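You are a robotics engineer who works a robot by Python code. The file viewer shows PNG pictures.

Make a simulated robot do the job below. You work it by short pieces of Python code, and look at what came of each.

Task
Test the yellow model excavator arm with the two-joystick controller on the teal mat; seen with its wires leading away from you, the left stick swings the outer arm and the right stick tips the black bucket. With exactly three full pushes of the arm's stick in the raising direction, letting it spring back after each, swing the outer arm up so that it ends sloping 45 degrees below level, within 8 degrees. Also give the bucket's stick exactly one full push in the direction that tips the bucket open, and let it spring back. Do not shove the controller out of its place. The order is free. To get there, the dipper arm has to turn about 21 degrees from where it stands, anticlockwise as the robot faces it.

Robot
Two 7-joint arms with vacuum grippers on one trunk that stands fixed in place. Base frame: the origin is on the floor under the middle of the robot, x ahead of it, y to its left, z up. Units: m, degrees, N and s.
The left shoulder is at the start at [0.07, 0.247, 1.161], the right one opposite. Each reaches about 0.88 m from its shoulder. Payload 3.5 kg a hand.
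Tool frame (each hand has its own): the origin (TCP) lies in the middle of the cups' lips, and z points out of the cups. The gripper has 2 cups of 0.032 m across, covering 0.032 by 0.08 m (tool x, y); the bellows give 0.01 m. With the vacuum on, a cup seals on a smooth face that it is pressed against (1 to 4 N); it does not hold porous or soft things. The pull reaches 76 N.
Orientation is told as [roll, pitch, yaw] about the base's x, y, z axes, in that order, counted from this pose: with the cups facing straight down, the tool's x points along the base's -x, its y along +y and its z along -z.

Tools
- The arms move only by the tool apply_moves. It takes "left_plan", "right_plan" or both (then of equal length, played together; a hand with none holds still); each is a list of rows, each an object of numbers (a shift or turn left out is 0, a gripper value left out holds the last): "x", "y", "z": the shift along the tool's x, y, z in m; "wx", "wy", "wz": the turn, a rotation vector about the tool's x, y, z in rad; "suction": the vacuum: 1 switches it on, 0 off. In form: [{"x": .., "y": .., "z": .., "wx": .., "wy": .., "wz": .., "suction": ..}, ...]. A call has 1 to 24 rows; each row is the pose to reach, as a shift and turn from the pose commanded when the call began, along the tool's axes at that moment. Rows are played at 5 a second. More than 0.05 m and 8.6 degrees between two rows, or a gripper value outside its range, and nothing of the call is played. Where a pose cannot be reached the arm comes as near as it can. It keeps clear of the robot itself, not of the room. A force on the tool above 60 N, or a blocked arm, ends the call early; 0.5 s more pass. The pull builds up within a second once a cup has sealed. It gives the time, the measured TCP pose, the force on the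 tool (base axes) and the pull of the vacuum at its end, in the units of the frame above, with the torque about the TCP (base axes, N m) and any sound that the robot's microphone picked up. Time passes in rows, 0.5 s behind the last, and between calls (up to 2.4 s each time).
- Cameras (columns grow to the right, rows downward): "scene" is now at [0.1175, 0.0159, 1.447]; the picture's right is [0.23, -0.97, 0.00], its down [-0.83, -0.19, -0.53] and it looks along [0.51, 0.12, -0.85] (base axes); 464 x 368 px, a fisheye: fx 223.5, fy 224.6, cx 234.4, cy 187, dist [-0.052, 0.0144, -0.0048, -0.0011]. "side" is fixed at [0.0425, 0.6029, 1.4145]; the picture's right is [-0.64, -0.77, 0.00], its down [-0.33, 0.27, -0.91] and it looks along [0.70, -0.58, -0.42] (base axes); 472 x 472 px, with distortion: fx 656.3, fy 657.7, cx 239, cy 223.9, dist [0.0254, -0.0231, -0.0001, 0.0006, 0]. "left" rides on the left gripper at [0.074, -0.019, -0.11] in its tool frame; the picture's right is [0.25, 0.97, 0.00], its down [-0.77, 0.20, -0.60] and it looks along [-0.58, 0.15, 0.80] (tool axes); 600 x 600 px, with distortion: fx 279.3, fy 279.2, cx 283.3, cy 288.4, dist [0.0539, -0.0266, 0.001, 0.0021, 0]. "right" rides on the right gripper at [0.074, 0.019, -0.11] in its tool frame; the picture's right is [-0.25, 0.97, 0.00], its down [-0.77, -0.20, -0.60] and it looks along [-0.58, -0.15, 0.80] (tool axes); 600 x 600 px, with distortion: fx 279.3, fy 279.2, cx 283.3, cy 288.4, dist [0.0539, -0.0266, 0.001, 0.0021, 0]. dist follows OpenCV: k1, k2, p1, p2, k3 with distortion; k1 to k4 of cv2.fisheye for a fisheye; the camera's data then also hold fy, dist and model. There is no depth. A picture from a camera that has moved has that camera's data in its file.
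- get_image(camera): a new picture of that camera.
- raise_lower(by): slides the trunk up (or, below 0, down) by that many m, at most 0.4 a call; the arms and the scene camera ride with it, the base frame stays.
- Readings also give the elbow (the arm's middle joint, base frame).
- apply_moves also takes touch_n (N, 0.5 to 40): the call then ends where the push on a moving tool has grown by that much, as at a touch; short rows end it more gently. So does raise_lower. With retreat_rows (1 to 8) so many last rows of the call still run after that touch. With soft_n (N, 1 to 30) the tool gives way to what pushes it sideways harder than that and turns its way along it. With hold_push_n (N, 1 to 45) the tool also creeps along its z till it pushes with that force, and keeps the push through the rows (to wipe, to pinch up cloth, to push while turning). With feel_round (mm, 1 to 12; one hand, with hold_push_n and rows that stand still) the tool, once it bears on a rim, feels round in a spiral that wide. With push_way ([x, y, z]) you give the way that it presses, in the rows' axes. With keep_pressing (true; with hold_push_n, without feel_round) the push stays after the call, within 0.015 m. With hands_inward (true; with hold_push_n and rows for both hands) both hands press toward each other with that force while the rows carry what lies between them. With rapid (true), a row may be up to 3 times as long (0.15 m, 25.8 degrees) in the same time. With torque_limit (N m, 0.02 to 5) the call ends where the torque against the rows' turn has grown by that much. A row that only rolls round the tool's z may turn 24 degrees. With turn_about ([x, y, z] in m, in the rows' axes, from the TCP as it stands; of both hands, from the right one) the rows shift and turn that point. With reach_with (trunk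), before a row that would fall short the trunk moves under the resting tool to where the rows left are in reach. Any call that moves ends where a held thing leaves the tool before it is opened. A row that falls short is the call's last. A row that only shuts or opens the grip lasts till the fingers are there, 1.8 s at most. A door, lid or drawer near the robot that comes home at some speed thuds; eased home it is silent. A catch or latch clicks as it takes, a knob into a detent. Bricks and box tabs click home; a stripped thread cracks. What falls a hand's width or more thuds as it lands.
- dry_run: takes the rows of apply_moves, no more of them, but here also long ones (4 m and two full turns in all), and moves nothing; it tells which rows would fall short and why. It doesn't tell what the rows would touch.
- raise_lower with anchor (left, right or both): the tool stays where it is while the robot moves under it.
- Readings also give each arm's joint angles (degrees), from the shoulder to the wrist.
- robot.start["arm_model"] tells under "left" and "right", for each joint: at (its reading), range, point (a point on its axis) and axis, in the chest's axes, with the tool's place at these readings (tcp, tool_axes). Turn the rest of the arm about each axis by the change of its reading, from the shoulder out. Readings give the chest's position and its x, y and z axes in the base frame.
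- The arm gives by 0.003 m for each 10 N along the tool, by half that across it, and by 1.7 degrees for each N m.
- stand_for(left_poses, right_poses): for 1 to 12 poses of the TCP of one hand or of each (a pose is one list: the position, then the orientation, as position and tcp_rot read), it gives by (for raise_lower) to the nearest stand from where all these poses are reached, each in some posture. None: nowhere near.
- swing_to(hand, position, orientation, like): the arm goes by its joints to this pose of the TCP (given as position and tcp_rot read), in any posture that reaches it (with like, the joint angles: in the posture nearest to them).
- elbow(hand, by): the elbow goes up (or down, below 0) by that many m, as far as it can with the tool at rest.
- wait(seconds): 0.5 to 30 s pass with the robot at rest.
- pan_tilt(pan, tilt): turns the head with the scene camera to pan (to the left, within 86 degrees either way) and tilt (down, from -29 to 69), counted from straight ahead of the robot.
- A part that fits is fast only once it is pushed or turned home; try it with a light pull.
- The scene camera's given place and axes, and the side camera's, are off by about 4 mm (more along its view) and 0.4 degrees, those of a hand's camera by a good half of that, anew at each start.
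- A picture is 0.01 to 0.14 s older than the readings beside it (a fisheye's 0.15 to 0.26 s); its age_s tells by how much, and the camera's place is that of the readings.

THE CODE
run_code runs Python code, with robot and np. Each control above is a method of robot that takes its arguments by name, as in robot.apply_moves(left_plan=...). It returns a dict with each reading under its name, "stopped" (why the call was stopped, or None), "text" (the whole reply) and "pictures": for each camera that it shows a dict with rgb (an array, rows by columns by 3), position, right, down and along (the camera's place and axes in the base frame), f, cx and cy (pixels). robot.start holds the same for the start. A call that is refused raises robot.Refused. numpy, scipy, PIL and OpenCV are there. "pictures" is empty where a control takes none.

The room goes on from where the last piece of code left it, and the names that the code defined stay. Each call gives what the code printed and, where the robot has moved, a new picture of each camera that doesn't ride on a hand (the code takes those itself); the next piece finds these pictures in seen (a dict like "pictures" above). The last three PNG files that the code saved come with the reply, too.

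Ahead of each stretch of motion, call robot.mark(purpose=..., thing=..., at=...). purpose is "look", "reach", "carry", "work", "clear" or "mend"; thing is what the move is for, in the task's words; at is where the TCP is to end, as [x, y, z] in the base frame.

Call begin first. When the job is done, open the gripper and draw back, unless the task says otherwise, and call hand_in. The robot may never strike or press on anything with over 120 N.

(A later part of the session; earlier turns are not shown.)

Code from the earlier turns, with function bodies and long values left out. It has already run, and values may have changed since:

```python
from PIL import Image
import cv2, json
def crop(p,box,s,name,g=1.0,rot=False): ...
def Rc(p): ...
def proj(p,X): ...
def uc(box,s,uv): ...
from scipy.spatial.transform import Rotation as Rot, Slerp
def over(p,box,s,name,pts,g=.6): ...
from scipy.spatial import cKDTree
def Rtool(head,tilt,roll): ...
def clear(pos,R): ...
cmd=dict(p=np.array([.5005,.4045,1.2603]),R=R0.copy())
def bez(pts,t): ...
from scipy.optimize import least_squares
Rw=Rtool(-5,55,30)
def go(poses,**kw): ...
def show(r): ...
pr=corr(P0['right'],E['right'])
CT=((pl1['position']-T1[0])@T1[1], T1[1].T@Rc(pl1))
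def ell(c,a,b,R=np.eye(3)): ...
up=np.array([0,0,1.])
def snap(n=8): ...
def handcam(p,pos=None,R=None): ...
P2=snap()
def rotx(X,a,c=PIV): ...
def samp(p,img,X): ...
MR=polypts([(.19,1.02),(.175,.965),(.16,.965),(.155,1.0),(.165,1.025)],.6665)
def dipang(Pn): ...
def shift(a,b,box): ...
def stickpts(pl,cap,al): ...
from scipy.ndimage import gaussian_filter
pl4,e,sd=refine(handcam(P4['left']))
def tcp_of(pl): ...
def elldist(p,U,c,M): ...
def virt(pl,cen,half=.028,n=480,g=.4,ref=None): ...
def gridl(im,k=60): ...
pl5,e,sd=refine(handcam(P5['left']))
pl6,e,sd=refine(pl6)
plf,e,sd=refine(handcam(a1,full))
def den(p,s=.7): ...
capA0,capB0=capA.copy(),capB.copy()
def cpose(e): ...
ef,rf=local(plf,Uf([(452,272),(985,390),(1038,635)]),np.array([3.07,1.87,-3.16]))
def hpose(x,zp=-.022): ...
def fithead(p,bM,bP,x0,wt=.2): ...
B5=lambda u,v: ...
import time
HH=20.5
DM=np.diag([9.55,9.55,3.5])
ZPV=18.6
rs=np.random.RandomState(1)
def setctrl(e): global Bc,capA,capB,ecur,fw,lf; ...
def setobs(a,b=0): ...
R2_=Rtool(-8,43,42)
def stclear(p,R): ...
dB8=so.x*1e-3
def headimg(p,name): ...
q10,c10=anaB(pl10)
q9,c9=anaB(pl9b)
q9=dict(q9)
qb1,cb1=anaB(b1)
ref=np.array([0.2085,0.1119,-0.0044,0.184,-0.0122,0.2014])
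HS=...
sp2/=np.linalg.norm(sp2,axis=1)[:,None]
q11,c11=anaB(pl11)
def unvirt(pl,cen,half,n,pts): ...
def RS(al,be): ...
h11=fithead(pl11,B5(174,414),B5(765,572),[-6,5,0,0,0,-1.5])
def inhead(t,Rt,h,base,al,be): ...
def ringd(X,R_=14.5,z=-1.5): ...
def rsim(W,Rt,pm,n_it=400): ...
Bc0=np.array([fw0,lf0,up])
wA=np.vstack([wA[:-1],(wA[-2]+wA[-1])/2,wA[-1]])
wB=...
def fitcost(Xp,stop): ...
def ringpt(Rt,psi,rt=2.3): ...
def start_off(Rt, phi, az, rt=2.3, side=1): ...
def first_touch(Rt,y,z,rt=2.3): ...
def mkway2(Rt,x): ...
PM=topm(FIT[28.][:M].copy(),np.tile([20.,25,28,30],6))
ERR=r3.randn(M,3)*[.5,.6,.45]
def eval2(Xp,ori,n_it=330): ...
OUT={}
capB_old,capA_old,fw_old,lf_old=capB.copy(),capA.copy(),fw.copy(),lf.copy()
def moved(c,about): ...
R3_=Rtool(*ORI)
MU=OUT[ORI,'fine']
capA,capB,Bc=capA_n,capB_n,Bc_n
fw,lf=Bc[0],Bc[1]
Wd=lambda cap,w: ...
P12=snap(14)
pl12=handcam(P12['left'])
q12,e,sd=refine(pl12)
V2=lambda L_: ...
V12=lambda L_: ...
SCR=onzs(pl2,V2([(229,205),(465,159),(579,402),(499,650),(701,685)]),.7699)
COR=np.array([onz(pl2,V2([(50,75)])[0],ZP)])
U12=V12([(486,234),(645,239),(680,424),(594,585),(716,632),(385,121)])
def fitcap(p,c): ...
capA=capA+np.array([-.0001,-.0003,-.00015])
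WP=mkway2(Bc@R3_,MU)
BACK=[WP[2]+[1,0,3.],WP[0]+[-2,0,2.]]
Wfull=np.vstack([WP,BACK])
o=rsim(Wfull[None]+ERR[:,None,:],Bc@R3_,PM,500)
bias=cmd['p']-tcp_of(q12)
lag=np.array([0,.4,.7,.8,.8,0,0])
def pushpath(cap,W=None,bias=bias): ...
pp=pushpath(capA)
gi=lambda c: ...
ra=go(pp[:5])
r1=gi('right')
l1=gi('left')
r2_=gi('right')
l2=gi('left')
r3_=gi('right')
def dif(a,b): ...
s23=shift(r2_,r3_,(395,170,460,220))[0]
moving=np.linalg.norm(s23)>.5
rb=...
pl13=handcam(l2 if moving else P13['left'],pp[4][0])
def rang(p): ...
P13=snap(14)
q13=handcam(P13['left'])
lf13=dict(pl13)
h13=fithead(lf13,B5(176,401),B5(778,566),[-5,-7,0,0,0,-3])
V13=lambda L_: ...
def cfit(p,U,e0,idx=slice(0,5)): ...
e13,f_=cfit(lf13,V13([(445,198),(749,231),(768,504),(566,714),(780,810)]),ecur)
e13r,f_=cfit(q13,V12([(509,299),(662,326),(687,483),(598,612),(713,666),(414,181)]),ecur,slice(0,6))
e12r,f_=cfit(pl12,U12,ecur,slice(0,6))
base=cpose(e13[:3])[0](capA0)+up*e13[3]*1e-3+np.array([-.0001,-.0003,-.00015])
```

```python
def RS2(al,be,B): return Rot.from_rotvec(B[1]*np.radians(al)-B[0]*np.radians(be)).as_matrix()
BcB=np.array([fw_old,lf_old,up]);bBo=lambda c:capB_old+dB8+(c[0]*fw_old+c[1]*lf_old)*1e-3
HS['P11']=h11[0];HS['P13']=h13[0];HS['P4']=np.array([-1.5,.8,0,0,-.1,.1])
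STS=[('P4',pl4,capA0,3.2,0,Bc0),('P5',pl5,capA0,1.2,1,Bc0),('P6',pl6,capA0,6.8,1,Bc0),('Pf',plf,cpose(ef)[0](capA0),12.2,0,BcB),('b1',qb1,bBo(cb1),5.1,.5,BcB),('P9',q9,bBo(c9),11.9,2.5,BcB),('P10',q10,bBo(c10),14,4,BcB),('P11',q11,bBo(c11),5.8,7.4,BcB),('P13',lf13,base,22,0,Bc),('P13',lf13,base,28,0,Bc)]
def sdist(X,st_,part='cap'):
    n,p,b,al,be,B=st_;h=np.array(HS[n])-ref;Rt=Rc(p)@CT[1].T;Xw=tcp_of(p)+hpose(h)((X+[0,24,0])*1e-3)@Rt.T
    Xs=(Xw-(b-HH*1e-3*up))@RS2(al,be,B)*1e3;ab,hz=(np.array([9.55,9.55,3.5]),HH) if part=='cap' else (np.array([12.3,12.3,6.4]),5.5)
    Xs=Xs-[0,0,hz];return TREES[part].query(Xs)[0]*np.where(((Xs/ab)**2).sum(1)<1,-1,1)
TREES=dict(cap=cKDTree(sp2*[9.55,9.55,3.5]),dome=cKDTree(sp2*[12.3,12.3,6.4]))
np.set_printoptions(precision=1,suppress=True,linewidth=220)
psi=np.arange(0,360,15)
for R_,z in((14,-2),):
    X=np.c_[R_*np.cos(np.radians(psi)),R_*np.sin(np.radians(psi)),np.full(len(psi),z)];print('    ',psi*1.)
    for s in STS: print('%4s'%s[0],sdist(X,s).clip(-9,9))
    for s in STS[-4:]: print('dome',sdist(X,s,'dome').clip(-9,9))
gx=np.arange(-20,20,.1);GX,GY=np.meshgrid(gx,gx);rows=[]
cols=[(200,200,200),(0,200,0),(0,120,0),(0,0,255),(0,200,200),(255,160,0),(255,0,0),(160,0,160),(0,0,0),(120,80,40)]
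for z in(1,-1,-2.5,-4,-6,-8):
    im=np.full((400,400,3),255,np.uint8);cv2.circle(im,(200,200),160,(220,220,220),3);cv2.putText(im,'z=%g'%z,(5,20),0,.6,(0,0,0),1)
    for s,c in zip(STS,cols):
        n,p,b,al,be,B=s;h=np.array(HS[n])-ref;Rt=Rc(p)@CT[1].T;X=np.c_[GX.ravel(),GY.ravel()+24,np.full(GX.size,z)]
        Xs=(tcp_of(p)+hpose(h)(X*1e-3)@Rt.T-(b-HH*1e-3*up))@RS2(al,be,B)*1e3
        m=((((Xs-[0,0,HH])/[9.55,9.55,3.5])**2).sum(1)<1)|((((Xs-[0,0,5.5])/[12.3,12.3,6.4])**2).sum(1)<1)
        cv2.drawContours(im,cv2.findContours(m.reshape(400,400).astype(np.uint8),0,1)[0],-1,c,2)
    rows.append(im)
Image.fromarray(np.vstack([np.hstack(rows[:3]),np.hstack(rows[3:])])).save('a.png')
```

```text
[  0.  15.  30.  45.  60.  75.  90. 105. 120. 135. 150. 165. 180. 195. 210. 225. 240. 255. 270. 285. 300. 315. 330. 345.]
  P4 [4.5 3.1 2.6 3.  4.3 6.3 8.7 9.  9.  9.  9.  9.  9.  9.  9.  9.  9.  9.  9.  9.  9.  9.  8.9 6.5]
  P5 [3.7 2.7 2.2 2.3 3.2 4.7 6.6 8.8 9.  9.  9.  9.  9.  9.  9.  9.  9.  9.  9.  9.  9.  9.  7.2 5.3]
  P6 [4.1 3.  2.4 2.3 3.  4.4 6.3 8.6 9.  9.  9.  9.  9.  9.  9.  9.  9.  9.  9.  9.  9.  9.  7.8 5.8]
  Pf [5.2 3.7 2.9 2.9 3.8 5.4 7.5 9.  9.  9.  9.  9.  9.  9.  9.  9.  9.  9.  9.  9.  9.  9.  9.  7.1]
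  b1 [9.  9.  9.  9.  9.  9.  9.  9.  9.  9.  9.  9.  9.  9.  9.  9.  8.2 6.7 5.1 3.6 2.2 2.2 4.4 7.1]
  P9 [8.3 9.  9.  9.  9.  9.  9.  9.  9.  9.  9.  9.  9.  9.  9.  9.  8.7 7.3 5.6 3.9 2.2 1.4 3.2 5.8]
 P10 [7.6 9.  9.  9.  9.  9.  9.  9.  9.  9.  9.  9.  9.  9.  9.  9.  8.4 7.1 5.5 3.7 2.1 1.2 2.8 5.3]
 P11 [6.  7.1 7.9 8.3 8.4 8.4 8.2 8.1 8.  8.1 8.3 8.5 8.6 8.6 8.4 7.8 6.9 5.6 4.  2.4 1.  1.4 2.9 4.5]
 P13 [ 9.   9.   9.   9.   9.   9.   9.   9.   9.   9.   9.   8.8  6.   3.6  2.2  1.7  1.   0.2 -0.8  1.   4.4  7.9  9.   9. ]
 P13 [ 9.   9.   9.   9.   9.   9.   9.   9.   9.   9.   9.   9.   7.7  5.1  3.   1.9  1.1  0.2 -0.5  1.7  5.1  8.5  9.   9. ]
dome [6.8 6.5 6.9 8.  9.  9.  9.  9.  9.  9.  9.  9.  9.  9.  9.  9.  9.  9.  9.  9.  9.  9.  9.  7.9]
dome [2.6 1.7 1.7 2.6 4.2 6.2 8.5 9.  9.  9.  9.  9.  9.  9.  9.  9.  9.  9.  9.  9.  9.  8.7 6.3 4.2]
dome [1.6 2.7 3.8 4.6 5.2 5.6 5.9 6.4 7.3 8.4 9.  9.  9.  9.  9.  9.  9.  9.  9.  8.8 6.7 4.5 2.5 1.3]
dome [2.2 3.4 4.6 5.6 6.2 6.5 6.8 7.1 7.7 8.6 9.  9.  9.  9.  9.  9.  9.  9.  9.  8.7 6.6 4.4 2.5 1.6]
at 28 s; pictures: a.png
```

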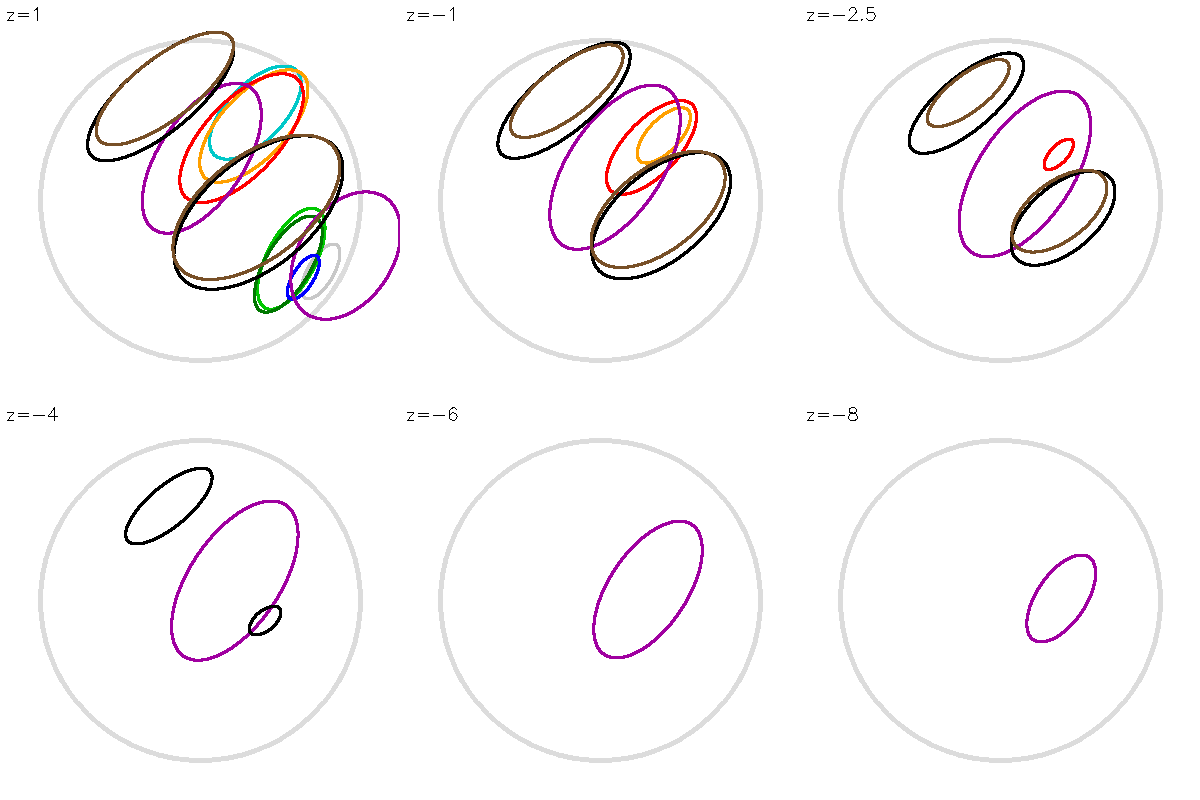

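```python
f32=np.float32
def ssim(W,Rt,pm,n_it=350,psis=(0,45,90,180,225,270,315),trace=False):
    N=len(W);S_=len(psis);W=W.astype(f32);pm={k:np.asarray(v,f32) for k,v in pm.items()}
    q=np.zeros((7,N),f32);v=q.copy();FTS=np.zeros((2,S_,N,3),f32);fm=np.zeros((2,N),f32);out=[]
    X,Y,Z=[np.ascontiguousarray(np.broadcast_to(Rt,(N,3,3))[:,:,k].T).astype(f32) for k in range(3)]
    cr=lambda a,b:np.array([a[1]*b[2]-a[2]*b[1],a[2]*b[0]-a[0]*b[2],a[0]*b[1]-a[1]*b[0]]);dot=lambda a,b:a[0]*b[0]+a[1]*b[1]+a[2]*b[2]
    lim=lambda x,L:(x-np.clip(x,-L,L));stop=np.radians(pm['stop']);tl=np.radians(pm['tl']);z0=np.zeros(N,f32);rt=pm['rt'];RR=pm['RR'];amax=z0.copy();integ=z0.copy()
    CS=(np.cos(np.radians(psis))[:,None]*RR).astype(f32);SN=(np.sin(np.radians(psis))[:,None]*RR).astype(f32)
    IA=np.array([1/(9.55+rt)**2,1/(12.3+rt)**2]);IB=np.array([1/(3.5+rt)**2,1/(6.4+rt)**2])-IA;HZ=np.array([HH,5.5],f32);prev=None
    for k in range(1,W.shape[1]):
        pa=W[:,k-1].T;dp=(W[:,k].T-pa)/n_it
        for i in range(n_it):
            p=pa+dp*(i+1);an=q[:4]/20;s=np.sin(an);c=np.cos(an)
            ax=np.array([s[0]*c[1],s[1],c[0]*c[1]]);bx=np.array([-c[0],z0,s[0]]);ps_=np.array([q[5],q[6],z0-HH])
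            Y1=Y*c[2]+Z*s[2];n=(Z*c[2]-Y*s[2])*c[3]+X*s[3];X1=cr(Y1,n);ph=p+Z*(q[4]-ZPV)-ps_;rc=ph+24*Y1+(ZPV-rt)*n
            Pc=rc[:,None]+X1[:,None]*CS+Y1[:,None]*SN;pa_=dot(Pc,ax[:,None]);pp_=dot(Pc,Pc)
            hz=HZ[:,None,None];K0=IA[:,None]*(pp_-2*hz*pa_+hz*hz)+IB[:,None]*(pa_-hz)**2
            j,si,ni=np.nonzero(K0<1);FT=np.zeros((3,N),f32);TS=FT.copy()
            ft=FTS[j,si,ni].T
            if prev is not None: FTS[prev]=0
            prev=(j,si,ni)
            if len(j):
                A=ax[:,ni];pc=Pc[:,si,ni];e=pc-A*HZ[j];g=IA[j,ni]*e+IB[j,ni]*dot(e,A)*A;k0=np.sqrt(K0[j,si,ni]);k1=np.sqrt(dot(g,g));nn=-g/k1;fn=3.5*k0*(1-k0)/k1
                a=pc+nn*rt[ni];wS=bx*v[1]/20;wS[1]+=v[0]/20;wH=(X*v[2]+Y1*v[3])/20;v0=dp+Z*v[4]-cr(wH,ph);v0[:2]-=v[5:]
                ft=ft+3*(v0[:,ni]+cr((wH-wS)[:,ni],a));ft-=dot(ft,nn)*nn;ft*=np.minimum(1,pm['muc'][ni]*fn/(np.sqrt(dot(ft,ft))+1e-9));FTS[prev]=ft.T;Fv=fn*nn+ft;Tv=cr(a,Fv)
                for d in range(3): FT[d]=np.bincount(ni,Fv[d],N);TS[d]=np.bincount(ni,Tv[d],N)
            TH=cr(ph,FT)-TS
            fm=fm+5*v[5:];fm*=np.minimum(1,np.maximum(.02,pm['F0']-pm['mum']*FT[2])/(np.hypot(*fm)+1e-9))
            r=np.array([(TS[1]-pm['ks']*an[0]-pm['kl']*lim(an[0],stop))/20,(dot(TS,bx)-pm['ks']*an[1]-pm['kl']*lim(an[1],stop))/20,(dot(TH,X)-150*an[2]-2000*lim(an[2],tl))/20,(dot(TH,Y1)-150*an[3]-2000*lim(an[3],tl))/20,-dot(FT,Z)+np.minimum(pm['f0']-pm['kz']*q[4],-6*q[4]),FT[0]-fm[0],FT[1]-fm[1]])
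            v=.965*v+.035*r;q=q+v;amax=np.maximum(amax,q[0]);integ+=lim(np.clip(an[0],-stop,stop),.09)*(57.3/n_it)
        con=np.zeros(N);np.add.at(con,ni,(j+1)*10.**(S_-1-si))
        out.append(np.vstack([np.degrees(q[:4]/20),q[4:],FT,con,integ,np.degrees(amax/20)]).T)
    return np.stack(out,1)
Bc12=Bc.copy();capA12=capA.copy()
wC=np.array([Bc@(p-bias*.7-capA)*1e3-[l,0,0] for (p,_),l in zip(pp,lag)]);print(wC,Bc@(tcp_of(lf13)-base)*1e3)
KEYS=dict(ks=(25,100),muc=(.3,1.5),F0=(.15,1.0),mum=(.2,1.),kz=(.2,1.5),f0=(0,.8),rt=(1.2,3),RR=(12.5,15),stop=(17,32),dAx=(-.8,.8),dAz=(-.8,.8),dAy=(-.8,.8),dBx=(-1,1),dBz=(-1,1),dBy=(-1,1),dCx=(-1,1),dCz=(-1,1.3),dCy=(-1,1))
LO,HI=np.array(list(KEYS.values())).T
def topm(Xp):
    pm={k:Xp[:,i] for i,k in enumerate(KEYS)};pm['kl']=np.full(len(Xp),800.);pm['tl']=np.full(len(Xp),20.);return pm
def fitcost(Xp,psis):
    pm=topm(Xp);N=len(Xp)
    W=np.concatenate([w[None]+np.c_[pm['d%sx'%k],pm['d%sy'%k],pm['d%sz'%k]][:,None] for w,k in((wA,'A'),(wB,'B'),(wC,'C'))])
    o=ssim(W,np.concatenate([np.tile(R,(N,1,1)) for R in(Bc0@Rw,BcB@R2_,Bc12@R3_)]),{k:np.tile(v,3) for k,v in pm.items()},psis=psis);a=o[:N][:,[1,2,3,5]];b=o[N:2*N][:,[1,2,3,5]];c=o[2*N:]
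    r=np.c_[(a[...,0]-[3.2,1.2,6.8,12.2])/1.,(a[...,2]-[-1.6,-3.8,-4.2,-10.2])/.6,(a[:,1:,3]-[1.4,2.4,2.3])/1.5,(a[:,3,5]-4.8)/.8,(a[:,3,6]-1.6)/1.,(a[:,3,4]+.4)/.3,a[:,3,1]/1.5,
      (b[...,0]-[5.1,11.9,14,5.8])/[.7,.8,1,3],(b[...,1]-[.5,2.5,4,7])/[1,1,1,3],(b[...,2]-[-2,-4.65,-5.75,-5.55])/[.5,.5,.5,1.5],(b[...,3]-[1.5,3.2,5,5])/1.5,(b[...,4]-[-.3,-1.2,-1.9,-1.7])/[.3,.3,.3,.8],(b[...,5]-[0,.2,1.5,1.5])/[.3,.3,.6,.8],
      (c[:,3,2:7]-[-6,-8.5,-2.8,1.3,1])/[.6,1,.3,.8,1],(c[:,5,5:7]-[4.3,4])/1.5]
    return (2*(np.sqrt(1+r*r)-1)).sum(1),a,b,c
np.set_printoptions(precision=2,suppress=True,linewidth=200)
FS={}
for psis in((45,225,315),(0,45,90,180,225,270,315)):
    t0=time.time();Xp=LO+(HI-LO)*rs.rand(2000,len(LO))
    for it in range(14):
        c,a,b,cc=fitcost(Xp,psis);i=np.argsort(c)[:60];el=Xp[i];best=(c[i[0]],a[i[0]],b[i[0]],cc[i[0]]);alp=cc[i,3,0]
        Xp=np.vstack([el[:20],np.clip(rs.multivariate_normal(el.mean(0),np.cov(el.T)*1.3,580),LO,HI)])
    FS[psis]=el;print(psis,best[0],time.time()-t0,dict(zip(KEYS,el[0].round(2).tolist())));print(el.std(0));print(*best[1:],sep='\n');print(alp[:20],el[:20,8])
```

```text
[[ -4.4 -12.6   5.1]
 [  2.6 -12.6   7.4]
 [  7.6 -12.5   4.7]
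 [ 12.7 -12.5   2.7]
 [ 17.7 -12.5   1.3]
 [  8.6 -12.5   7.7]
 [ -6.4 -12.6   7.1]] [ 16.8 -14.    2.4]
(45, 225, 315) 32.682955298022634 20.108739137649536 {'ks': 63.72, 'muc': 0.69, 'F0': 0.64, 'mum': 0.21, 'kz': 0.35, 'f0': 0.2, 'rt': 3.0, 'RR': 14.34, 'stop': 21.15, 'dAx': 0.63, 'dAz': -0.37, 'dAy': -0.64, 'dBx': -0.07, 'dBz': -0.77, 'dBy': -0.7, 'dCx': 0.99, 'dCz': 0.89, 'dCy': 0.69}
[1.48 0.04 0.02 0.03 0.02 0.03 0.04 0.16 2.06 0.1  0.19 0.18 0.22 0.13 0.17 0.15 0.17 0.3 ]
[[  1.83   0.42  -1.49   0.63  -0.02   0.02   0.     0.1    0.02  -0.02 100.     0.     1.83]
 [  2.54   0.14  -3.77   0.61  -0.21   0.04   0.     0.21   0.02  -0.18 100.     0.     2.54]
 [  7.29  -0.52  -4.65   1.66  -0.12   0.07  -0.01   0.37  -0.04   0.05 100.     0.47   7.29]
 [ 12.96  -0.03  -9.25   3.07  -1.     4.3   -0.21   0.66  -0.01  -0.08 100.    13.77  12.96]]
[[  4.95  -0.05  -2.46   1.21  -0.16   0.06   0.     0.29   0.02  -0.1    1.     0.     4.95]
 [ 12.35   1.83  -5.72   3.49  -1.39   0.13   0.03   0.66   0.15  -0.32   1.     3.79  12.35]
 [ 13.4    4.05  -5.97   4.62  -2.     1.49   0.46   0.66   0.35  -0.54   1.    12.24  13.99]
 [  1.8    6.08  -7.39   2.89  -0.91   1.49   0.46   0.51   0.12  -0.24 201.    13.71  13.99]]
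[[ 0.    0.    0.    0.    0.    0.    0.    0.    0.    0.    0.    0.    0.  ]
 [ 3.08  1.76 -1.51 -3.39 -0.81  0.04  0.    0.18  0.01 -0.57 10.    0.    3.08]
 [ 9.6   3.3  -3.94 -6.83 -2.22  0.08  0.    0.42  0.   -1.09 10.    1.45  9.6 ]
 [16.58  3.45 -5.77 -8.24 -2.89  0.11 -0.    0.57 -0.01 -1.29 10.    9.81 16.67]
 [-0.04 -0.11 -0.04  0.07 -0.01  0.01  0.    0.    0.    0.    0.   14.05 16.67]
 [-0.   -0.   -0.   -0.   -0.    0.    0.    0.    0.    0.    0.   14.05 16.67]]
[16.58 18.15 16.2  16.48 17.58 16.63 16.69 16.1  16.51 16.94 16.25 16.23 16.37 16.12 16.27 17.15 17.54 17.11 17.48 16.25] [21.15 20.24 22.03 21.27 20.97 20.67 20.19 21.94 21.33 18.56 19.94 20.89 21.67 21.52 21.07 20.04 23.56 21.11 24.87 19.93]
(0, 45, 90, 180, 225, 270, 315) 33.314329458537024 24.1756329536438 {'ks': 62.02, 'muc': 0.61, 'F0': 0.58, 'mum': 0.26, 'kz': 0.5, 'f0': 0.17, 'rt': 2.98, 'RR': 14.81, 'stop': 24.74, 'dAx': 0.66, 'dAz': 0.34, 'dAy': -0.03, 'dBx': -0.43, 'dBz': -0.26, 'dBy': -0.14, 'dCx': -0.23, 'dCz': -0.66, 'dCy': 0.34}
[1.6  0.04 0.02 0.02 0.03 0.04 0.09 0.1  1.71 0.09 0.11 0.28 0.22 0.13 0.22 0.4  0.16 0.28]
[[     1.21      0.23     -1.07      0.4      -0.01      0.01      0.        0.07      0.01     -0.02 100000.        0.        1.21]
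 [     2.27     -0.07     -3.6       0.5      -0.18      0.04      0.        0.2       0.       -0.19 100000.        0.        2.27]
 [     7.02     -0.76     -4.44      1.55     -0.12      0.07     -0.01      0.34     -0.05      0.04 100000.        0.36      7.02]
 [    12.35     -0.26     -9.4       2.83     -0.81      4.17     -0.2       0.63     -0.01     -0.16 100000.       12.31     12.35]]
[[      4.08      -0.06      -2.04       1.1       -0.13       0.05       0.01       0.24       0.03      -0.11       1.         0.         4.08]
 [     12.14       1.13      -5.72       3.52      -1.17       0.13       0.03       0.64       0.15      -0.43       1.         3.24      12.14]
 [     13.99       3.56      -6.1        4.89      -1.63       1.46       0.45       0.66       0.36      -0.64       1.        12.08      14.71]
 [      0.94       5.76      -6.37       3.31      -0.85       1.55       0.55       0.4        0.2       -0.41 2200001.        13.26      14.71]]
[[  3.9    1.12  -1.26   0.39  -0.15   0.04   0.02   0.22   0.08  -0.1   10.     0.     3.9 ]
 [ 11.33   1.87  -0.89  -3.82  -3.23   0.14   0.11   0.72   0.57  -1.84  10.     2.22  11.33]
 [ 18.19   8.33  -5.55  -7.    -3.08   0.93   0.42   0.93   0.28  -1.55 110.    11.89  18.19]
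 [ 24.68   8.97  -6.64  -9.48  -3.83   2.4    0.72   1.08   0.21  -2.   110.    28.39  24.68]
 [  1.02   1.32   0.05   0.22  -0.     4.83   1.21   0.01   0.02  -0.01  10.    36.84  24.68]
 [  0.     0.     0.     0.     0.     4.82   1.2    0.     0.     0.     0.    36.84  24.68]]
[24.68 26.06 26.06 25.79 24.39 24.62 22.08 24.45 26.14 22.76 24.51 25.34 25.26 24.06 26.17 26.   27.38 26.44 26.9  24.58] [24.74 27.35 26.03 27.1  24.36 24.55 22.01 24.38 26.26 23.14 24.4  25.24 25.18 24.01 26.09 27.54 27.3  26.59 27.11 24.52]
at 28 s; pictures: none, as the robot has not moved
```

```python
PS8=(0,45,90,180,225,270,315)
setctrl(e13r[:3]);capA=capA+np.array([-.0001,-.0003,-.00015]);print(capA*1e3,np.degrees(np.arctan2(fw[1],fw[0])),Bc@(cmd['p']-capA)*1e3)
M=24;r3=np.random.RandomState(7);PM=topm(FS[PS8][:M].copy())
PM['muc']=r3.uniform(.5,.9,M);PM['tl']=r3.uniform(11,25,M);PM['stop']=np.tile([21.,23,25,28],6);PM['mum']=r3.uniform(.2,.5,M);PM['F0']=.66-.3*PM['mum'];PM['rt']=r3.uniform(2.2,3,M);PM['RR']=r3.uniform(13.8,14.9,M)
ERR=r3.randn(M,3)*[.6,.6,.5]
def sphp(Rt,psi): return Rt@np.array([14.4*np.cos(np.radians(psi)),24+14.4*np.sin(np.radians(psi)),-2.7])
setobs(5,7)
for ori in[(-10,52,48),(-8,56,45),(-8,60,45)]:
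    R=Rtool(*ori);print(ori,[clear(Wd(capA,np.array(s)-sphp(Bc@R,45)),R) for s in[(0,0,9),(7,0,8),(10,0,7)]])
def lowway(Rt,x):
    u,y,z1,L_,z2,y2,ur,zr=x;s=sphp(Rt,45)
    return np.array([[u-1,y,8.5],[u,y,z1],[u-L_,y+y2,z2],[u-L_+ur,y+y2,z2+zr],[u-L_-1,y+y2,10]])-s
def eval3(Xp,ori):
    Rt=Bc@Rtool(*ori);K=len(Xp);W=np.array([lowway(Rt,x) for x in Xp])
    o=ssim((W[:,None]+ERR[None,:,None,:]).reshape(K*M,-1,3),Rt,{k:np.tile(v,K) for k,v in PM.items()},450,(0,45,90)).reshape(K,M,4,-1)
    c=np.abs(o[:,:,1,0]+11)*.6+np.hypot(o[:,:,-1,5],o[:,:,-1,6])+.1*np.abs(o[:,:,1,1])
    return c.mean(1)+.15*np.maximum(0,Xp[:,0]-7),o
for ori in[(-10,52,48),(-8,58,45)]:
    mu=np.array([7,0,3,6,3,0,2,2.]);sg=np.array([2,1.5,1.5,2.5,1.5,1.5,2,1])
    for it in range(10):
        Xp=mu+sg*rs.randn(80,8);c,o=eval3(Xp,ori);el=Xp[np.argsort(c)[:12]];mu=el.mean(0);sg=.6*el.std(0)+.36*sg
    c,o=eval3(mu[None],ori);OUT[ori,'low2']=mu;print(ori,mu,c);print(o[0].mean(0)[:,:10]);print(o[0,:,1,0],o[0,:,-1,5],sep='\n')
    R=Rtool(*ori);print([clear(Wd(capA,w),R) for w in lowway(Bc@R,mu)[:3]])
```

```text
[733.45 253.36 796.43] -28.269824788670466 [-10.32 -17.2    7.45]
(-10, 52, 48) [{'boom': 0.008, 'dip': 0.053, 'buck': 0.037, 'vise': 0.05}, {'boom': 0.007, 'dip': 0.049, 'buck': 0.032, 'vise': 0.052}, {'boom': 0.006, 'dip': 0.048, 'buck': 0.03, 'vise': 0.053}]
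(-8, 56, 45) [{'boom': 0.019, 'dip': 0.056, 'buck': 0.037, 'vise': 0.057}, {'boom': 0.018, 'dip': 0.052, 'buck': 0.031, 'vise': 0.059}, {'boom': 0.018, 'dip': 0.051, 'buck': 0.029, 'vise': 0.059}]
(-8, 60, 45) [{'boom': 0.027, 'dip': 0.062, 'buck': 0.039, 'vise': 0.058}, {'boom': 0.027, 'dip': 0.058, 'buck': 0.034, 'vise': 0.06}, {'boom': 0.027, 'dip': 0.057, 'buck': 0.031, 'vise': 0.061}]
(-10, 52, 48) [ 3.51  0.63  3.21  5.23  4.86 -0.85  2.04  1.75] [0.95]
[[ -7.85   1.2   -5.22  -3.13  -1.49  -0.07  -0.    -0.34  -0.01  -1.88]
 [-10.96  -0.02  -0.18  -3.39  -0.78  -0.08  -0.    -0.4   -0.02  -1.37]
 [ -0.91  -0.21   0.19  -0.35  -0.01  -0.01  -0.    -0.04  -0.01  -0.1 ]
 [ -0.    -0.    -0.    -0.     0.    -0.    -0.     0.     0.     0.  ]]
[-11.13 -11.47 -10.27 -10.49  -9.41  -7.84 -10.88  -9.06  -9.18 -12.36 -14.11 -14.73 -11.22 -12.82 -11.53 -12.85 -12.33  -8.8  -10.68 -12.64  -7.9   -9.67 -13.1   -8.53]
[ 0. -0.  0. -0.  0.  0.  0. -0.  0.  0. -0. -0.  0.  0.  0. -0.  0.  0.  0. -0.  0. -0.  0.  0.]
[{'boom': 0.007, 'dip': 0.052, 'buck': 0.035, 'vise': 0.05}, {'boom': 0.01, 'dip': 0.054, 'buck': 0.034, 'vise': 0.05}, {'boom': 0.011, 'dip': 0.056, 'buck': 0.038, 'vise': 0.05}]
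(-8, 58, 45) [ 2.16  1.92  3.36  7.01  5.03 -1.26  3.69  2.  ] [0.89]
[[ -6.38   2.43  -4.57  -5.07  -1.41  -0.04  -0.02  -0.21  -0.08  -1.99]
 [-11.05  -0.     1.8   -4.52  -0.44  -0.07  -0.01  -0.34  -0.07  -1.24]
 [ -0.26  -0.14   0.04  -0.06  -0.    -0.    -0.    -0.01  -0.    -0.01]
 [ -0.    -0.     0.    -0.     0.     0.     0.     0.     0.     0.  ]]
[-11.25 -11.26 -10.45 -10.44  -9.45  -8.22 -10.96  -9.21  -9.32 -12.33 -13.92 -14.68 -11.02 -12.63 -11.45 -12.84 -12.62  -9.05 -10.72 -12.92  -8.56 -10.05 -13.01  -8.91]
[ 0.  0. -0.  0. -0. -0.  0.  0. -0.  0.  0. -0.  0.  0. -0.  0. -0.  0. -0. -0.  0. -0. -0.  0.]
[{'boom': 0.022, 'dip': 0.059, 'buck': 0.038, 'vise': 0.056}, {'boom': 0.025, 'dip': 0.062, 'buck': 0.038, 'vise': 0.057}, {'boom': 0.026, 'dip': 0.064, 'buck': 0.043, 'vise': 0.056}]
at 28 s; pictures: none, as the robot has not moved
```

```python
def quickway(Rt,x):
    s=(sphp(Rt,225)+sphp(Rt,270))/2;P_=np.array(x).reshape(5,3)
    return np.array([[-15,P_[0,1],P_[0,2]+.5],P_[0],P_[1],P_[2],P_[2],P_[3],P_[4],[-15,P_[4,1],P_[4,2]+1]])-s
def eval4(Xp,ori,n_it=330):
    Rt=Bc@Rtool(*ori);K=len(Xp);W=np.array([quickway(Rt,x) for x in Xp])
    o=ssim((W[:,None]+ERR[None,:,None,:]).reshape(K*M,-1,3),Rt,{k:np.tile(v,K) for k,v in PM.items()},n_it,PS8).reshape(K,M,7,-1)
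    c=np.maximum(0,PM['stop']+.15-o[:,:,3,0])*1.2+np.hypot(o[:,:,-1,5],o[:,:,-1,6])+.08*np.abs(o[:,:,3,1])+np.maximum(0,-o[...,4].min(-1)-7)
    return c.mean(1),o
s=(sphp(Bc12@R3_,225)+sphp(Bc12@R3_,270))/2;print(wC+s)
for ori in[(-10,52,48)]:
    w=wC+s;mu=np.r_[(w[1]+w[2])/2,w[3]-[1,0,0],w[4]+[1,0,-.5],w[3]-[1,0,0],(w[1]+w[2])/2];sg=np.tile([1.5,1.5,1.],5)
    print(eval4(mu[None],ori)[0])
    for it in range(16):
        Xp=mu+sg*(rs.randn(90,15)*.7+np.tile(rs.randn(90,3),5)*.7);c,o=eval4(Xp,ori);el=Xp[np.argsort(c)[:14]];mu=el.mean(0);sg=.6*el.std(0)+.38*sg
    c,o=eval4(mu[None],ori,600);OUT[ori,'quick']=mu;print(ori,c);print(mu.reshape(5,3));print(o[0].mean(0)[:,[0,1,2,3,4,5,6,7,8,9,11]]);print(o[0,:,3,0],o[0,:,-1,5],o[0,:,-1,6],o[0,:,3,10],sep='\n')
    R=Rtool(*ori);print([min(clear(Wd(capA,w),R).values()) for w in quickway(Bc@R,mu)],[stclear(Wd(capA,w),R)[1] for w in quickway(Bc@R,mu)])
```

```text
[[-12.73  -2.85   2.6 ]
 [ -5.7   -2.81   4.86]
 [ -0.66  -2.77   2.14]
 [  4.37  -2.73   0.15]
 [  9.4   -2.69  -1.17]
 [  0.34  -2.77   5.14]
 [-14.73  -2.85   4.6 ]]
[5.06]
(-10, 52, 48) [0.18]
[[-4.84 -2.62  5.27]
 [ 2.62 -3.85  1.42]
 [ 9.83 -4.12 -1.55]
 [ 2.66 -2.93  1.48]
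 [-4.95 -2.64  4.27]]
[[  1.31   0.09  -0.4   -0.2   -0.17   0.02   0.01   0.1    0.05  -0.16   0.  ]
 [ 13.62  -2.34  -0.1   -5.5   -3.75   0.12   0.13   0.6    0.63  -2.32   2.46]
 [ 25.01  -0.34  -2.87 -10.03  -5.92   0.2    0.19   0.98   0.91  -3.49  18.06]
 [ 24.96   0.03  -2.87 -10.11  -5.83   0.2    0.18   0.95   0.89  -3.47  37.16]
 [ 13.51   0.87   0.32  -5.63  -3.71   0.12   0.14   0.56   0.66  -2.31  52.71]
 [  0.21   0.5    0.46  -1.06  -0.77   0.03   0.05   0.13   0.21  -0.62  55.07]
 [  0.     0.    -0.     0.     0.     0.01   0.01   0.     0.     0.    55.07]]
[21.2  24.17 26.04 28.14 22.02 23.65 25.42 28.2  22.16 24.12 26.09 28.75 22.13 23.59 25.77 28.74 21.34 23.53 25.47 28.13 22.31 23.96 25.89 28.15]
[-0.   -0.    0.    0.   -0.    0.    0.    0.    0.    0.   -0.   -0.    0.    0.14 -0.    0.    0.   -0.    0.    0.   -0.    0.    0.   -0.  ]
[-0.    0.   -0.    0.    0.    0.   -0.    0.    0.   -0.    0.    0.    0.    0.14  0.   -0.   -0.    0.    0.   -0.    0.   -0.   -0.    0.  ]
[   1110. 2000010. 2000010. 2000010.      10.      10.      10. 2000010. 2000010.      10.      10.      10.      10.     110.      10.      10.     110. 2000010. 2000010. 2000110.      10. 2000010.
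      10. 2000010.]
[0.018, 0.022, 0.027, 0.03, 0.03, 0.026, 0.022, 0.018] [0.0174, 0.0202, 0.0196, 0.0199, 0.0199, 0.0201, 0.0194, 0.0171]
at 28 s; pictures: none, as the robot has not moved
```

```python
AG=np.arange(-12,45,.2);UG=np.array([proj(pr,rotx(MR[::2],a)) for a in AG]);A0=samp(pr,P2['right']['rgb'],MR[::2]);A0=(A0-A0.mean())/A0.std()
def fang(p):
    im=p['rgb'].astype(np.float32);v=cv2.remap(im,UG[...,0].astype(np.float32),UG[...,1].astype(np.float32),cv2.INTER_LINEAR).transpose(0,2,1).reshape(len(AG),-1)
    sc=((v-v.mean(1,keepdims=True))/v.std(1,keepdims=True))@A0/len(A0);return round(float(AG[np.argmax(sc)])*.96,1),round(float(sc.max()),2)
print([fang(p) for p in(P12['right'],r1,r3_,P13['right'])])
R4_=Rtool(-8,57,45);s45=sphp(Bc@R4_,45)
LW=[Wd(capA,np.array(w)-s45) for w in[(2.5,1.3,9),(3,1.3,6),(2.4,1.3,3.6),(-.7,.8,4.1),(-3.8,.3,4.8),(-1.5,.3,6.2),(-1.5,.3,8),(-6,.3,10)]]
sl=Slerp([0,1],Rot.from_matrix([cmd['R'],R4_]))
tr=[(bez([cmd['p'],cmd['p']+.02*up+.003*fw,LW[0]-.018*fw+.005*up,LW[0]],t),sl(min(1,t*1.4)).as_matrix()) for t in(.12,.32,.56,.8,1)]
setobs(27,7)
for q in tr: print(clear(*q),stclear(*q))
assert min(min(stclear(*q)) for q in tr)>.0018
robot.mark(purpose='mend',thing="the arm's stick: part-way pull to lower the overshot outer arm",at=[float(v) for v in LW[4]])
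ra=go(tr+[(p,R4_) for p in LW[1:5]]);show(ra)
hist=[];lw=None
for i in range(70):
    a=fang(gi('right'));hist.append(a[0])
    if i==1: lw=handcam(gi('left'))
    rate=(hist[-4]-hist[-1])/3 if len(hist)>4 else .8
    if a[0]<=5+2.6*rate: break
    if i>=7 and hist[-7]-hist[-1]<.6: break
print(hist)
if hist[-1]<12:
    rb=go([(p,R4_) for p in LW[5:]]);show(rb)
P14=snap(3);print(dipang(P14))
Image.fromarray(np.hstack([gridl(virt(den(p,.45),capA-.012*up,.028,n=720,g=.38)) for p in(lw,handcam(P14['left']))])).save('a.png')
crop(P14['scene'],(170,60,300,180),7,'b.png',.6)
```

```text
[(5.2, 0.99), (14.0, 0.96), (22.1, 0.96), (27.6, 0.95)]
{'boom': 0.023, 'dip': 0.106, 'buck': 0.125, 'vise': 0.055} [0.0116, 0.0179]
{'boom': 0.023, 'dip': 0.099, 'buck': 0.12, 'vise': 0.054} [0.0128, 0.0274]
{'boom': 0.022, 'dip': 0.092, 'buck': 0.115, 'vise': 0.053} [0.009, 0.0358]
{'boom': 0.022, 'dip': 0.086, 'buck': 0.109, 'vise': 0.054} [0.0047, 0.0388]
{'boom': 0.02, 'dip': 0.08, 'buck': 0.103, 'vise': 0.057} [0.0035, 0.0392]
{'stopped': None, 'clock': 30.0, 'left_position': [0.7472, 0.2355, 0.8266], 'left_tcp_rot': [-47.6, -36.2, 53.1], 'left_force': [0.7, -0.2, 1.9], 'left_torque': [0.06, -0.04, -0.01], 'chest position': [-0.0012, -0.0004, 1.1613]} cmd [0.75 0.24 0.83] [-47.44 -36.37  53.43]
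[26.5, 25.0, 22.8, 21.3, 20.0, 18.8, 17.9, 16.7, 15.4, 14.2, 13.1, 12.1, 10.9, 9.6, 8.4, 7.3]
{'stopped': None, 'clock': 33.9, 'left_position': [0.745, 0.2362, 0.8323], 'left_tcp_rot': [-47.6, -36.1, 53.2], 'left_force': [0.2, 0.8, 0.1], 'left_torque': [0.01, 0.01, 0.04], 'chest position': [-0.0012, -0.0003, 1.1612]} cmd [0.75 0.24 0.83] [-47.44 -36.37  53.43]
{'side': (3.0, 0.994), 'scene': (2.8, 0.958), 'right': (3.2, 0.991)}
at 34 s; pictures: scene, side, a.png, b.png
```

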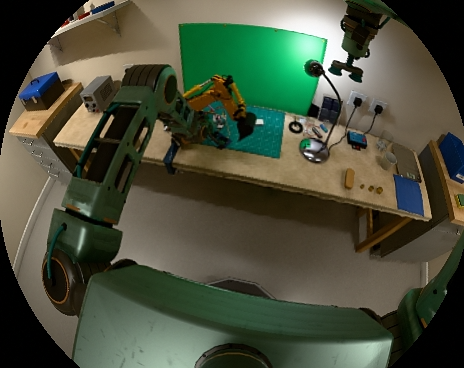

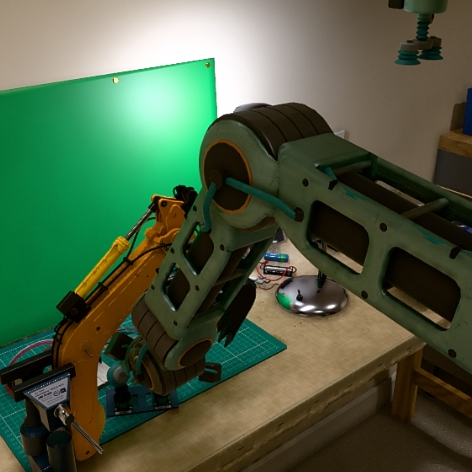

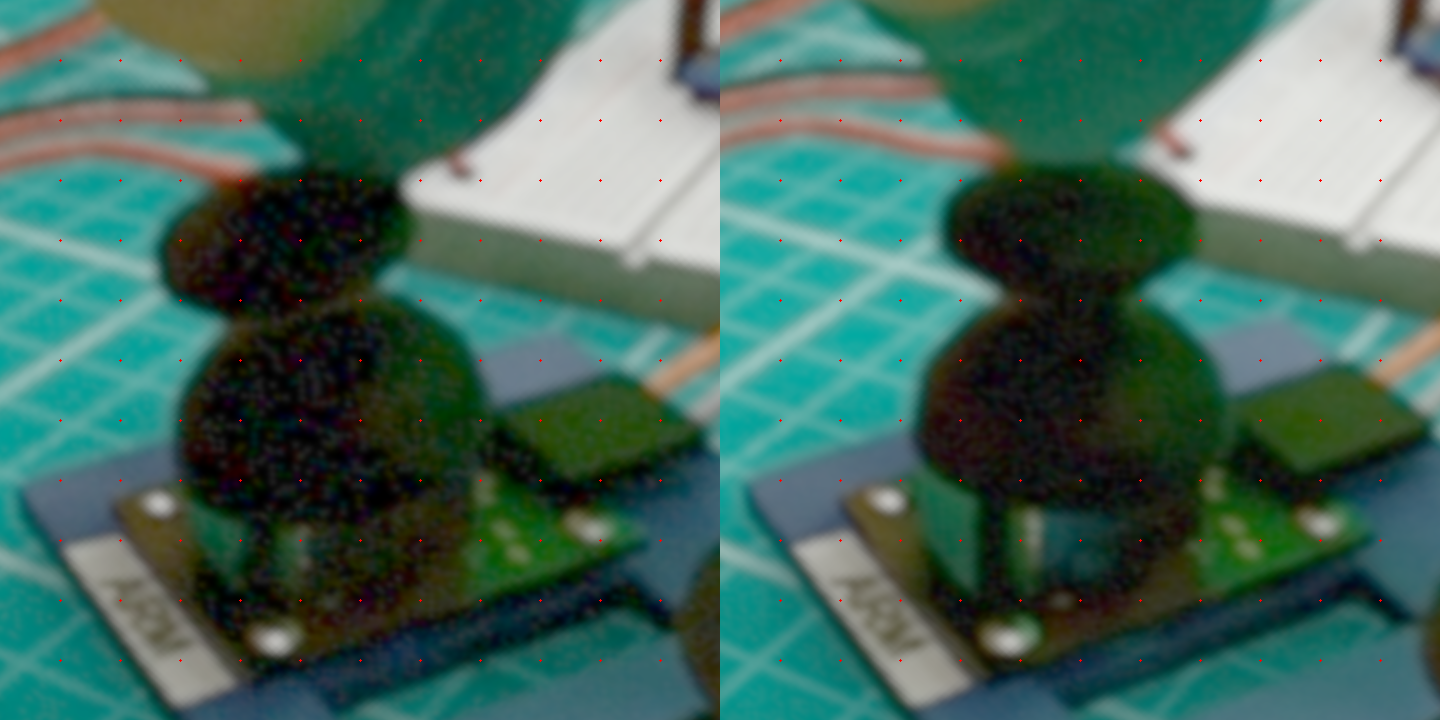

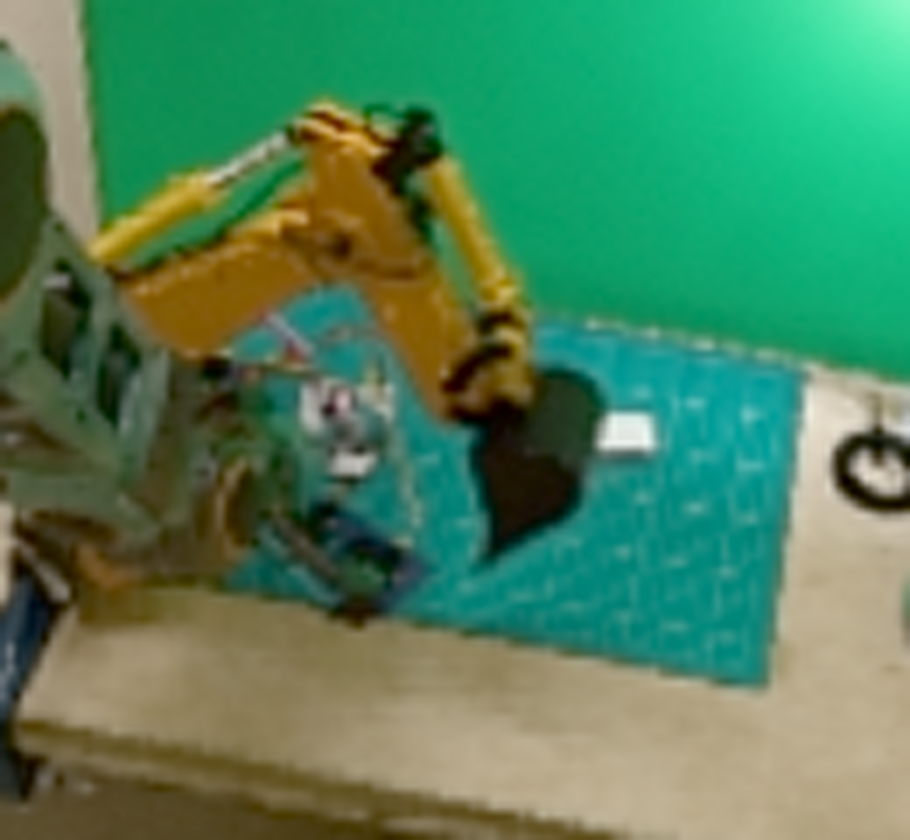

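```python
P14=snap(12);q14=handcam(P14['left'])
def screws(p,e):
    X=cpose(e)[0](SCR);U=proj(p,X);g=gaussian_filter(p['rgb'].astype(float).mean(2),1.6);out=[]
    for u in U:
        u0,v0=u.round().astype(int);w=g[v0-6:v0+7,u0-6:u0+7];k=np.unravel_index(np.argmax(w),w.shape);u0,v0=u0+k[1]-6,v0+k[0]-6
        w=g[v0-4:v0+5,u0-4:u0+5];w=np.maximum(0,w-.6*w.max());V,Uu=np.mgrid[v0-4:v0+5,u0-4:u0+5];out.append([(w*Uu).sum()/w.sum(),(w*V).sum()/w.sum()])
    return np.array(out)
ew,f_=cfit(lw,screws(lw,ecur),ecur);print(ew,f_);e14,f_=cfit(q14,screws(q14,ecur),ecur);print(e14,f_)
cenv=capA-.012*up
Dw=dict(cap=[(162,260),(170,222),(200,196),(240,182),(175,293),(205,312),(408,195),(417,222),(404,255),(385,275)],dome=[(178,430),(186,385),(205,350),(225,328),(395,295),(440,325),(472,365),(490,410),(190,490),(240,516),(300,522)])
D14=dict(cap=[(942,230),(955,195),(990,172),(960,268),(990,290),(1165,175),(1190,200),(1199,228),(1185,260),(1155,283)],dome=[(917,425),(928,378),(960,335),(995,308),(1150,305),(1195,340),(1222,385),(1229,420),(940,480),(990,500),(1060,511)])
def st2(p,D,base,al,be,Hh=HH):
    Rs=RS(al,be);pv=base-Hh*1e-3*up;ax=Rs@up
    return np.r_[elldist(p,D['dome'],*ell(pv+ax*(Hh-15)*1e-3,.0123,.0065,Rs)),elldist(p,D['cap'],*ell(pv+ax*Hh*1e-3,.0096,.0035,Rs))]
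Dw={k:unvirt(lw,cenv,.028,720,v) for k,v in Dw.items()};D14={k:unvirt(q14,cenv,.028,720,np.array(v)-[720,0]) for k,v in D14.items()}
bs=lambda e,d:cpose(e[:3])[0](capA0+d*1e-3)+e[3]*1e-3*up
s=least_squares(lambda x:np.r_[st2(lw,Dw,bs(ew,x[:3]),x[3],x[4],x[5]),st2(q14,D14,bs(e14,x[:3]),0,0,x[5]),.15*x[:3],.1*(x[5]-20.5)],[0,0,0,-12,0,20.5]);print(s.x,np.std(s.fun))
```

```text
[ 4.42  0.52 -3.8   0.16] [-0.4 -0.2 -0.3  0.3  0.9 -0.   0.4  0.1 -0.5 -0.2]
[ 5.2   0.22 -3.85  0.15] [-0.6 -0.3 -0.2  0.3  0.9  0.2  0.5  0.1 -0.5 -0.4]
[ -0.49  -0.39  -0.07 -10.59   2.15  21.08] 0.30800311843836875
at 34 s; pictures: none, as the robot has not moved
```

```python
def thumbway(Rt,x):
    s=sphp(Rt,45);P_=np.array(x).reshape(6,3)
    return np.array([[P_[0,0]-3,P_[0,1],P_[0,2]+4],P_[0],P_[1],P_[2],P_[3],P_[3],P_[4],P_[5],[P_[5,0]-5,P_[5,1],P_[5,2]+5]])-s
PM['stop']=np.tile([20.,25,28,30],6)
def eval5(Xp,ori,n_it=300):
    Rt=Bc@Rtool(*ori);K=len(Xp);W=np.array([thumbway(Rt,x) for x in Xp])
    o=ssim((W[:,None]+ERR[None,:,None,:]*1.2).reshape(K*M,-1,3),Rt,{k:np.tile(v,K) for k,v in PM.items()},n_it,(0,45,90)).reshape(K,M,8,-1)
    c=np.maximum(0,PM['stop']+.15-o[:,:,4,0])*1.2+np.hypot(o[:,:,-1,5],o[:,:,-1,6])+.08*np.abs(o[:,:,4,1])+np.maximum(0,-o[...,4].min(-1)-7)
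    return c.mean(1),o
for ori in[(-8,57,45),(-10,64,45)]:
    mu=np.array([(-6,0,3.5),(1,0,2.5),(8,0,.5),(15,0,-2),(6,0,.5),(-3,0,3)],float).ravel();sg=np.tile([1.8,1.8,1.],6)
    for it in range(20):
        Xp=mu+sg*(rs.randn(90,18)*.7+np.tile(rs.randn(90,3),6)*.7);c,o=eval5(Xp,ori);el=Xp[np.argsort(c)[:14]];mu=el.mean(0);sg=.6*el.std(0)+.4*sg
    c,o=eval5(mu[None],ori,600);OUT[ori,'thumb']=mu;print(ori,c);print(mu.reshape(6,3));print(o[0].mean(0)[:,[0,1,2,3,4,5,6,7,8,9,11]]);print(o[0,:,4,0],o[0,:,-1,5],o[0,:,4,10],sep='\n')
    R=Rtool(*ori);setobs(3,7);print([min(clear(Wd(capA,w),R).values()) for w in thumbway(Bc@R,mu)],[stclear(Wd(capA,w),R)[1] for w in thumbway(Bc@R,mu)])
    sv=PM['stop'];PM['stop']=np.tile([15.,45],12);c,o=eval5(mu[None],ori,600);PM['stop']=sv;print('stop 15/45',o[0,:,4,0],o[0,:,-1,5],sep='\n')
```

```text
(-8, 57, 45) [0.53]
[[-3.54  0.22  0.92]
 [ 5.53  0.66 -0.  ]
 [14.34  0.46 -0.19]
 [22.6   3.36 -3.54]
 [10.28  0.03 -0.86]
 [ 1.    2.01  2.17]]
[[ -8.19  -0.5   -8.72  -1.73  -1.45   0.03  -0.     0.15  -0.01  -1.4   -0.59]
 [  1.8   -2.16 -15.32  -0.85  -2.27   0.09  -0.01   0.45  -0.03  -1.73  -1.17]
 [ 18.78  -4.07 -17.07   0.1   -2.64   0.15  -0.02   0.74  -0.09  -1.67   4.  ]
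 [ 26.76  -1.2  -19.72   1.76  -5.3    0.28   0.     1.16   0.02  -3.45  21.7 ]
 [ 26.74  -1.13 -19.69   1.69  -5.26   0.28   0.     1.14   0.02  -3.44  42.13]
 [  6.35  -4.21 -17.36  -1.56  -3.06   0.15  -0.01   0.5   -0.02  -2.38  54.5 ]
 [ -0.8    2.73  -9.16  -0.26  -1.41   0.09   0.01   0.22   0.08  -1.22  54.68]
 [  0.01  -0.01   0.    -0.     0.     0.05  -0.     0.     0.     0.    54.6 ]]
[20.59 27.68 29.15 29.23 21.51 25.87 29.57 30.3  21.08 26.81 29.84 28.93 21.74 27.63 28.62 31.62 22.14 26.12 28.24 31.31 20.57 26.01 29.4  27.75]
[ 0.    0.   -0.    0.    1.12  0.    0.    0.   -0.    0.    0.04  0.    0.    0.02  0.   -0.   -0.   -0.    0.   -0.   -0.   -0.   -0.   -0.  ]
[10. 10. 10. 10. 10. 10. 10. 10. 10. 10. 10. 10. 10. 10. 10. 10. 10. 10. 10. 10. 10. 10. 10. 10.]
[0.025, 0.027, 0.026, 0.021, 0.019, 0.019, 0.024, 0.024, 0.022] [0.0365, 0.0347, 0.0343, 0.0327, 0.0274, 0.0274, 0.0334, 0.0366, 0.039]
stop 15/45
[15.89 43.65 17.03 29.23 16.8  30.45 17.2  31.61 16.12 36.25 17.03 28.93 17.01 43.02 16.28 41.92 17.33 36.02 17.04 39.06 -0.   29.98 17.44 27.75]
[ 0.    0.   -0.    0.    1.78  0.    3.06  0.   -0.    0.    3.96  0.    0.    0.02  3.38 -0.   -0.   -0.    1.52 -0.   -0.81 -0.    2.61 -0.  ]
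(-10, 64, 45) [0.3]
[[-2.82  4.84  1.94]
 [ 9.03  4.14  2.69]
 [14.81  3.06 -0.06]
 [22.19  3.   -3.69]
 [13.39  2.24  0.18]
 [ 4.16  2.4   1.77]]
[[ -6.3    2.57  -6.57  -4.64  -1.27   0.03  -0.04   0.17  -0.22  -1.61  -0.18]
 [ 11.34  -2.14 -12.1   -2.03  -1.54   0.11  -0.05   0.53  -0.25  -1.24   0.75]
 [ 16.94  -2.1  -17.18  -8.    -2.83   0.1   -0.09   0.5   -0.43  -2.88   9.08]
 [ 27.34   0.08 -19.48 -13.74  -5.3    0.28  -0.15   1.03  -0.57  -4.75  26.33]
 [ 27.32   0.11 -19.47 -13.75  -5.29   0.29  -0.15   1.02  -0.57  -4.74  46.89]
 [ 13.96  -3.65 -16.84  -8.28  -2.77   0.18  -0.12   0.48  -0.44  -2.84  62.99]
 [  0.9   -3.37 -11.78  -5.9   -1.81   0.16  -0.11   0.36  -0.37  -1.96  65.52]
 [  0.    -0.01  -0.1   -0.    -0.     0.09  -0.04   0.    -0.    -0.    65.62]]
[21.   28.44 29.51 30.03 21.67 26.   30.24 30.83 22.2  27.12 30.15 29.21 21.44 28.02 29.01 31.98 22.75 26.91 28.5  31.89 22.95 25.96 29.85 30.12]
[-0.   -0.   -0.   -0.    0.   -0.   -0.    0.    2.09 -0.    0.01  0.01  0.    0.    0.    0.   -0.    0.   -0.    0.   -0.    0.   -0.   -0.  ]
[10. 10. 10. 10. 10. 10. 10. 10. 10. 10. 10. 10. 10. 10. 10. 10. 10. 10. 10. 10. 10. 10. 10. 10.]
[0.021, 0.022, 0.028, 0.031, 0.031, 0.031, 0.032, 0.028, 0.025] [0.0407, 0.0388, 0.0355, 0.0301, 0.0238, 0.0238, 0.0308, 0.0359, 0.0383]
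stop 15/45
[16.77 45.06 18.53 30.21 17.45 34.39 18.23 34.52 16.75 38.57 18.39 29.21 17.23 43.59 16.61 45.02 18.33 35.79 17.42 41.94  0.   30.87 18.59 34.52]
[-0.   -0.   -0.   -0.    0.   -0.    1.96  0.    5.04 -0.    1.45  0.01  0.    0.    3.22  0.   -0.    0.   -0.    0.   -0.    0.   -0.   -0.  ]
at 34 s; pictures: none, as the robot has not moved
```

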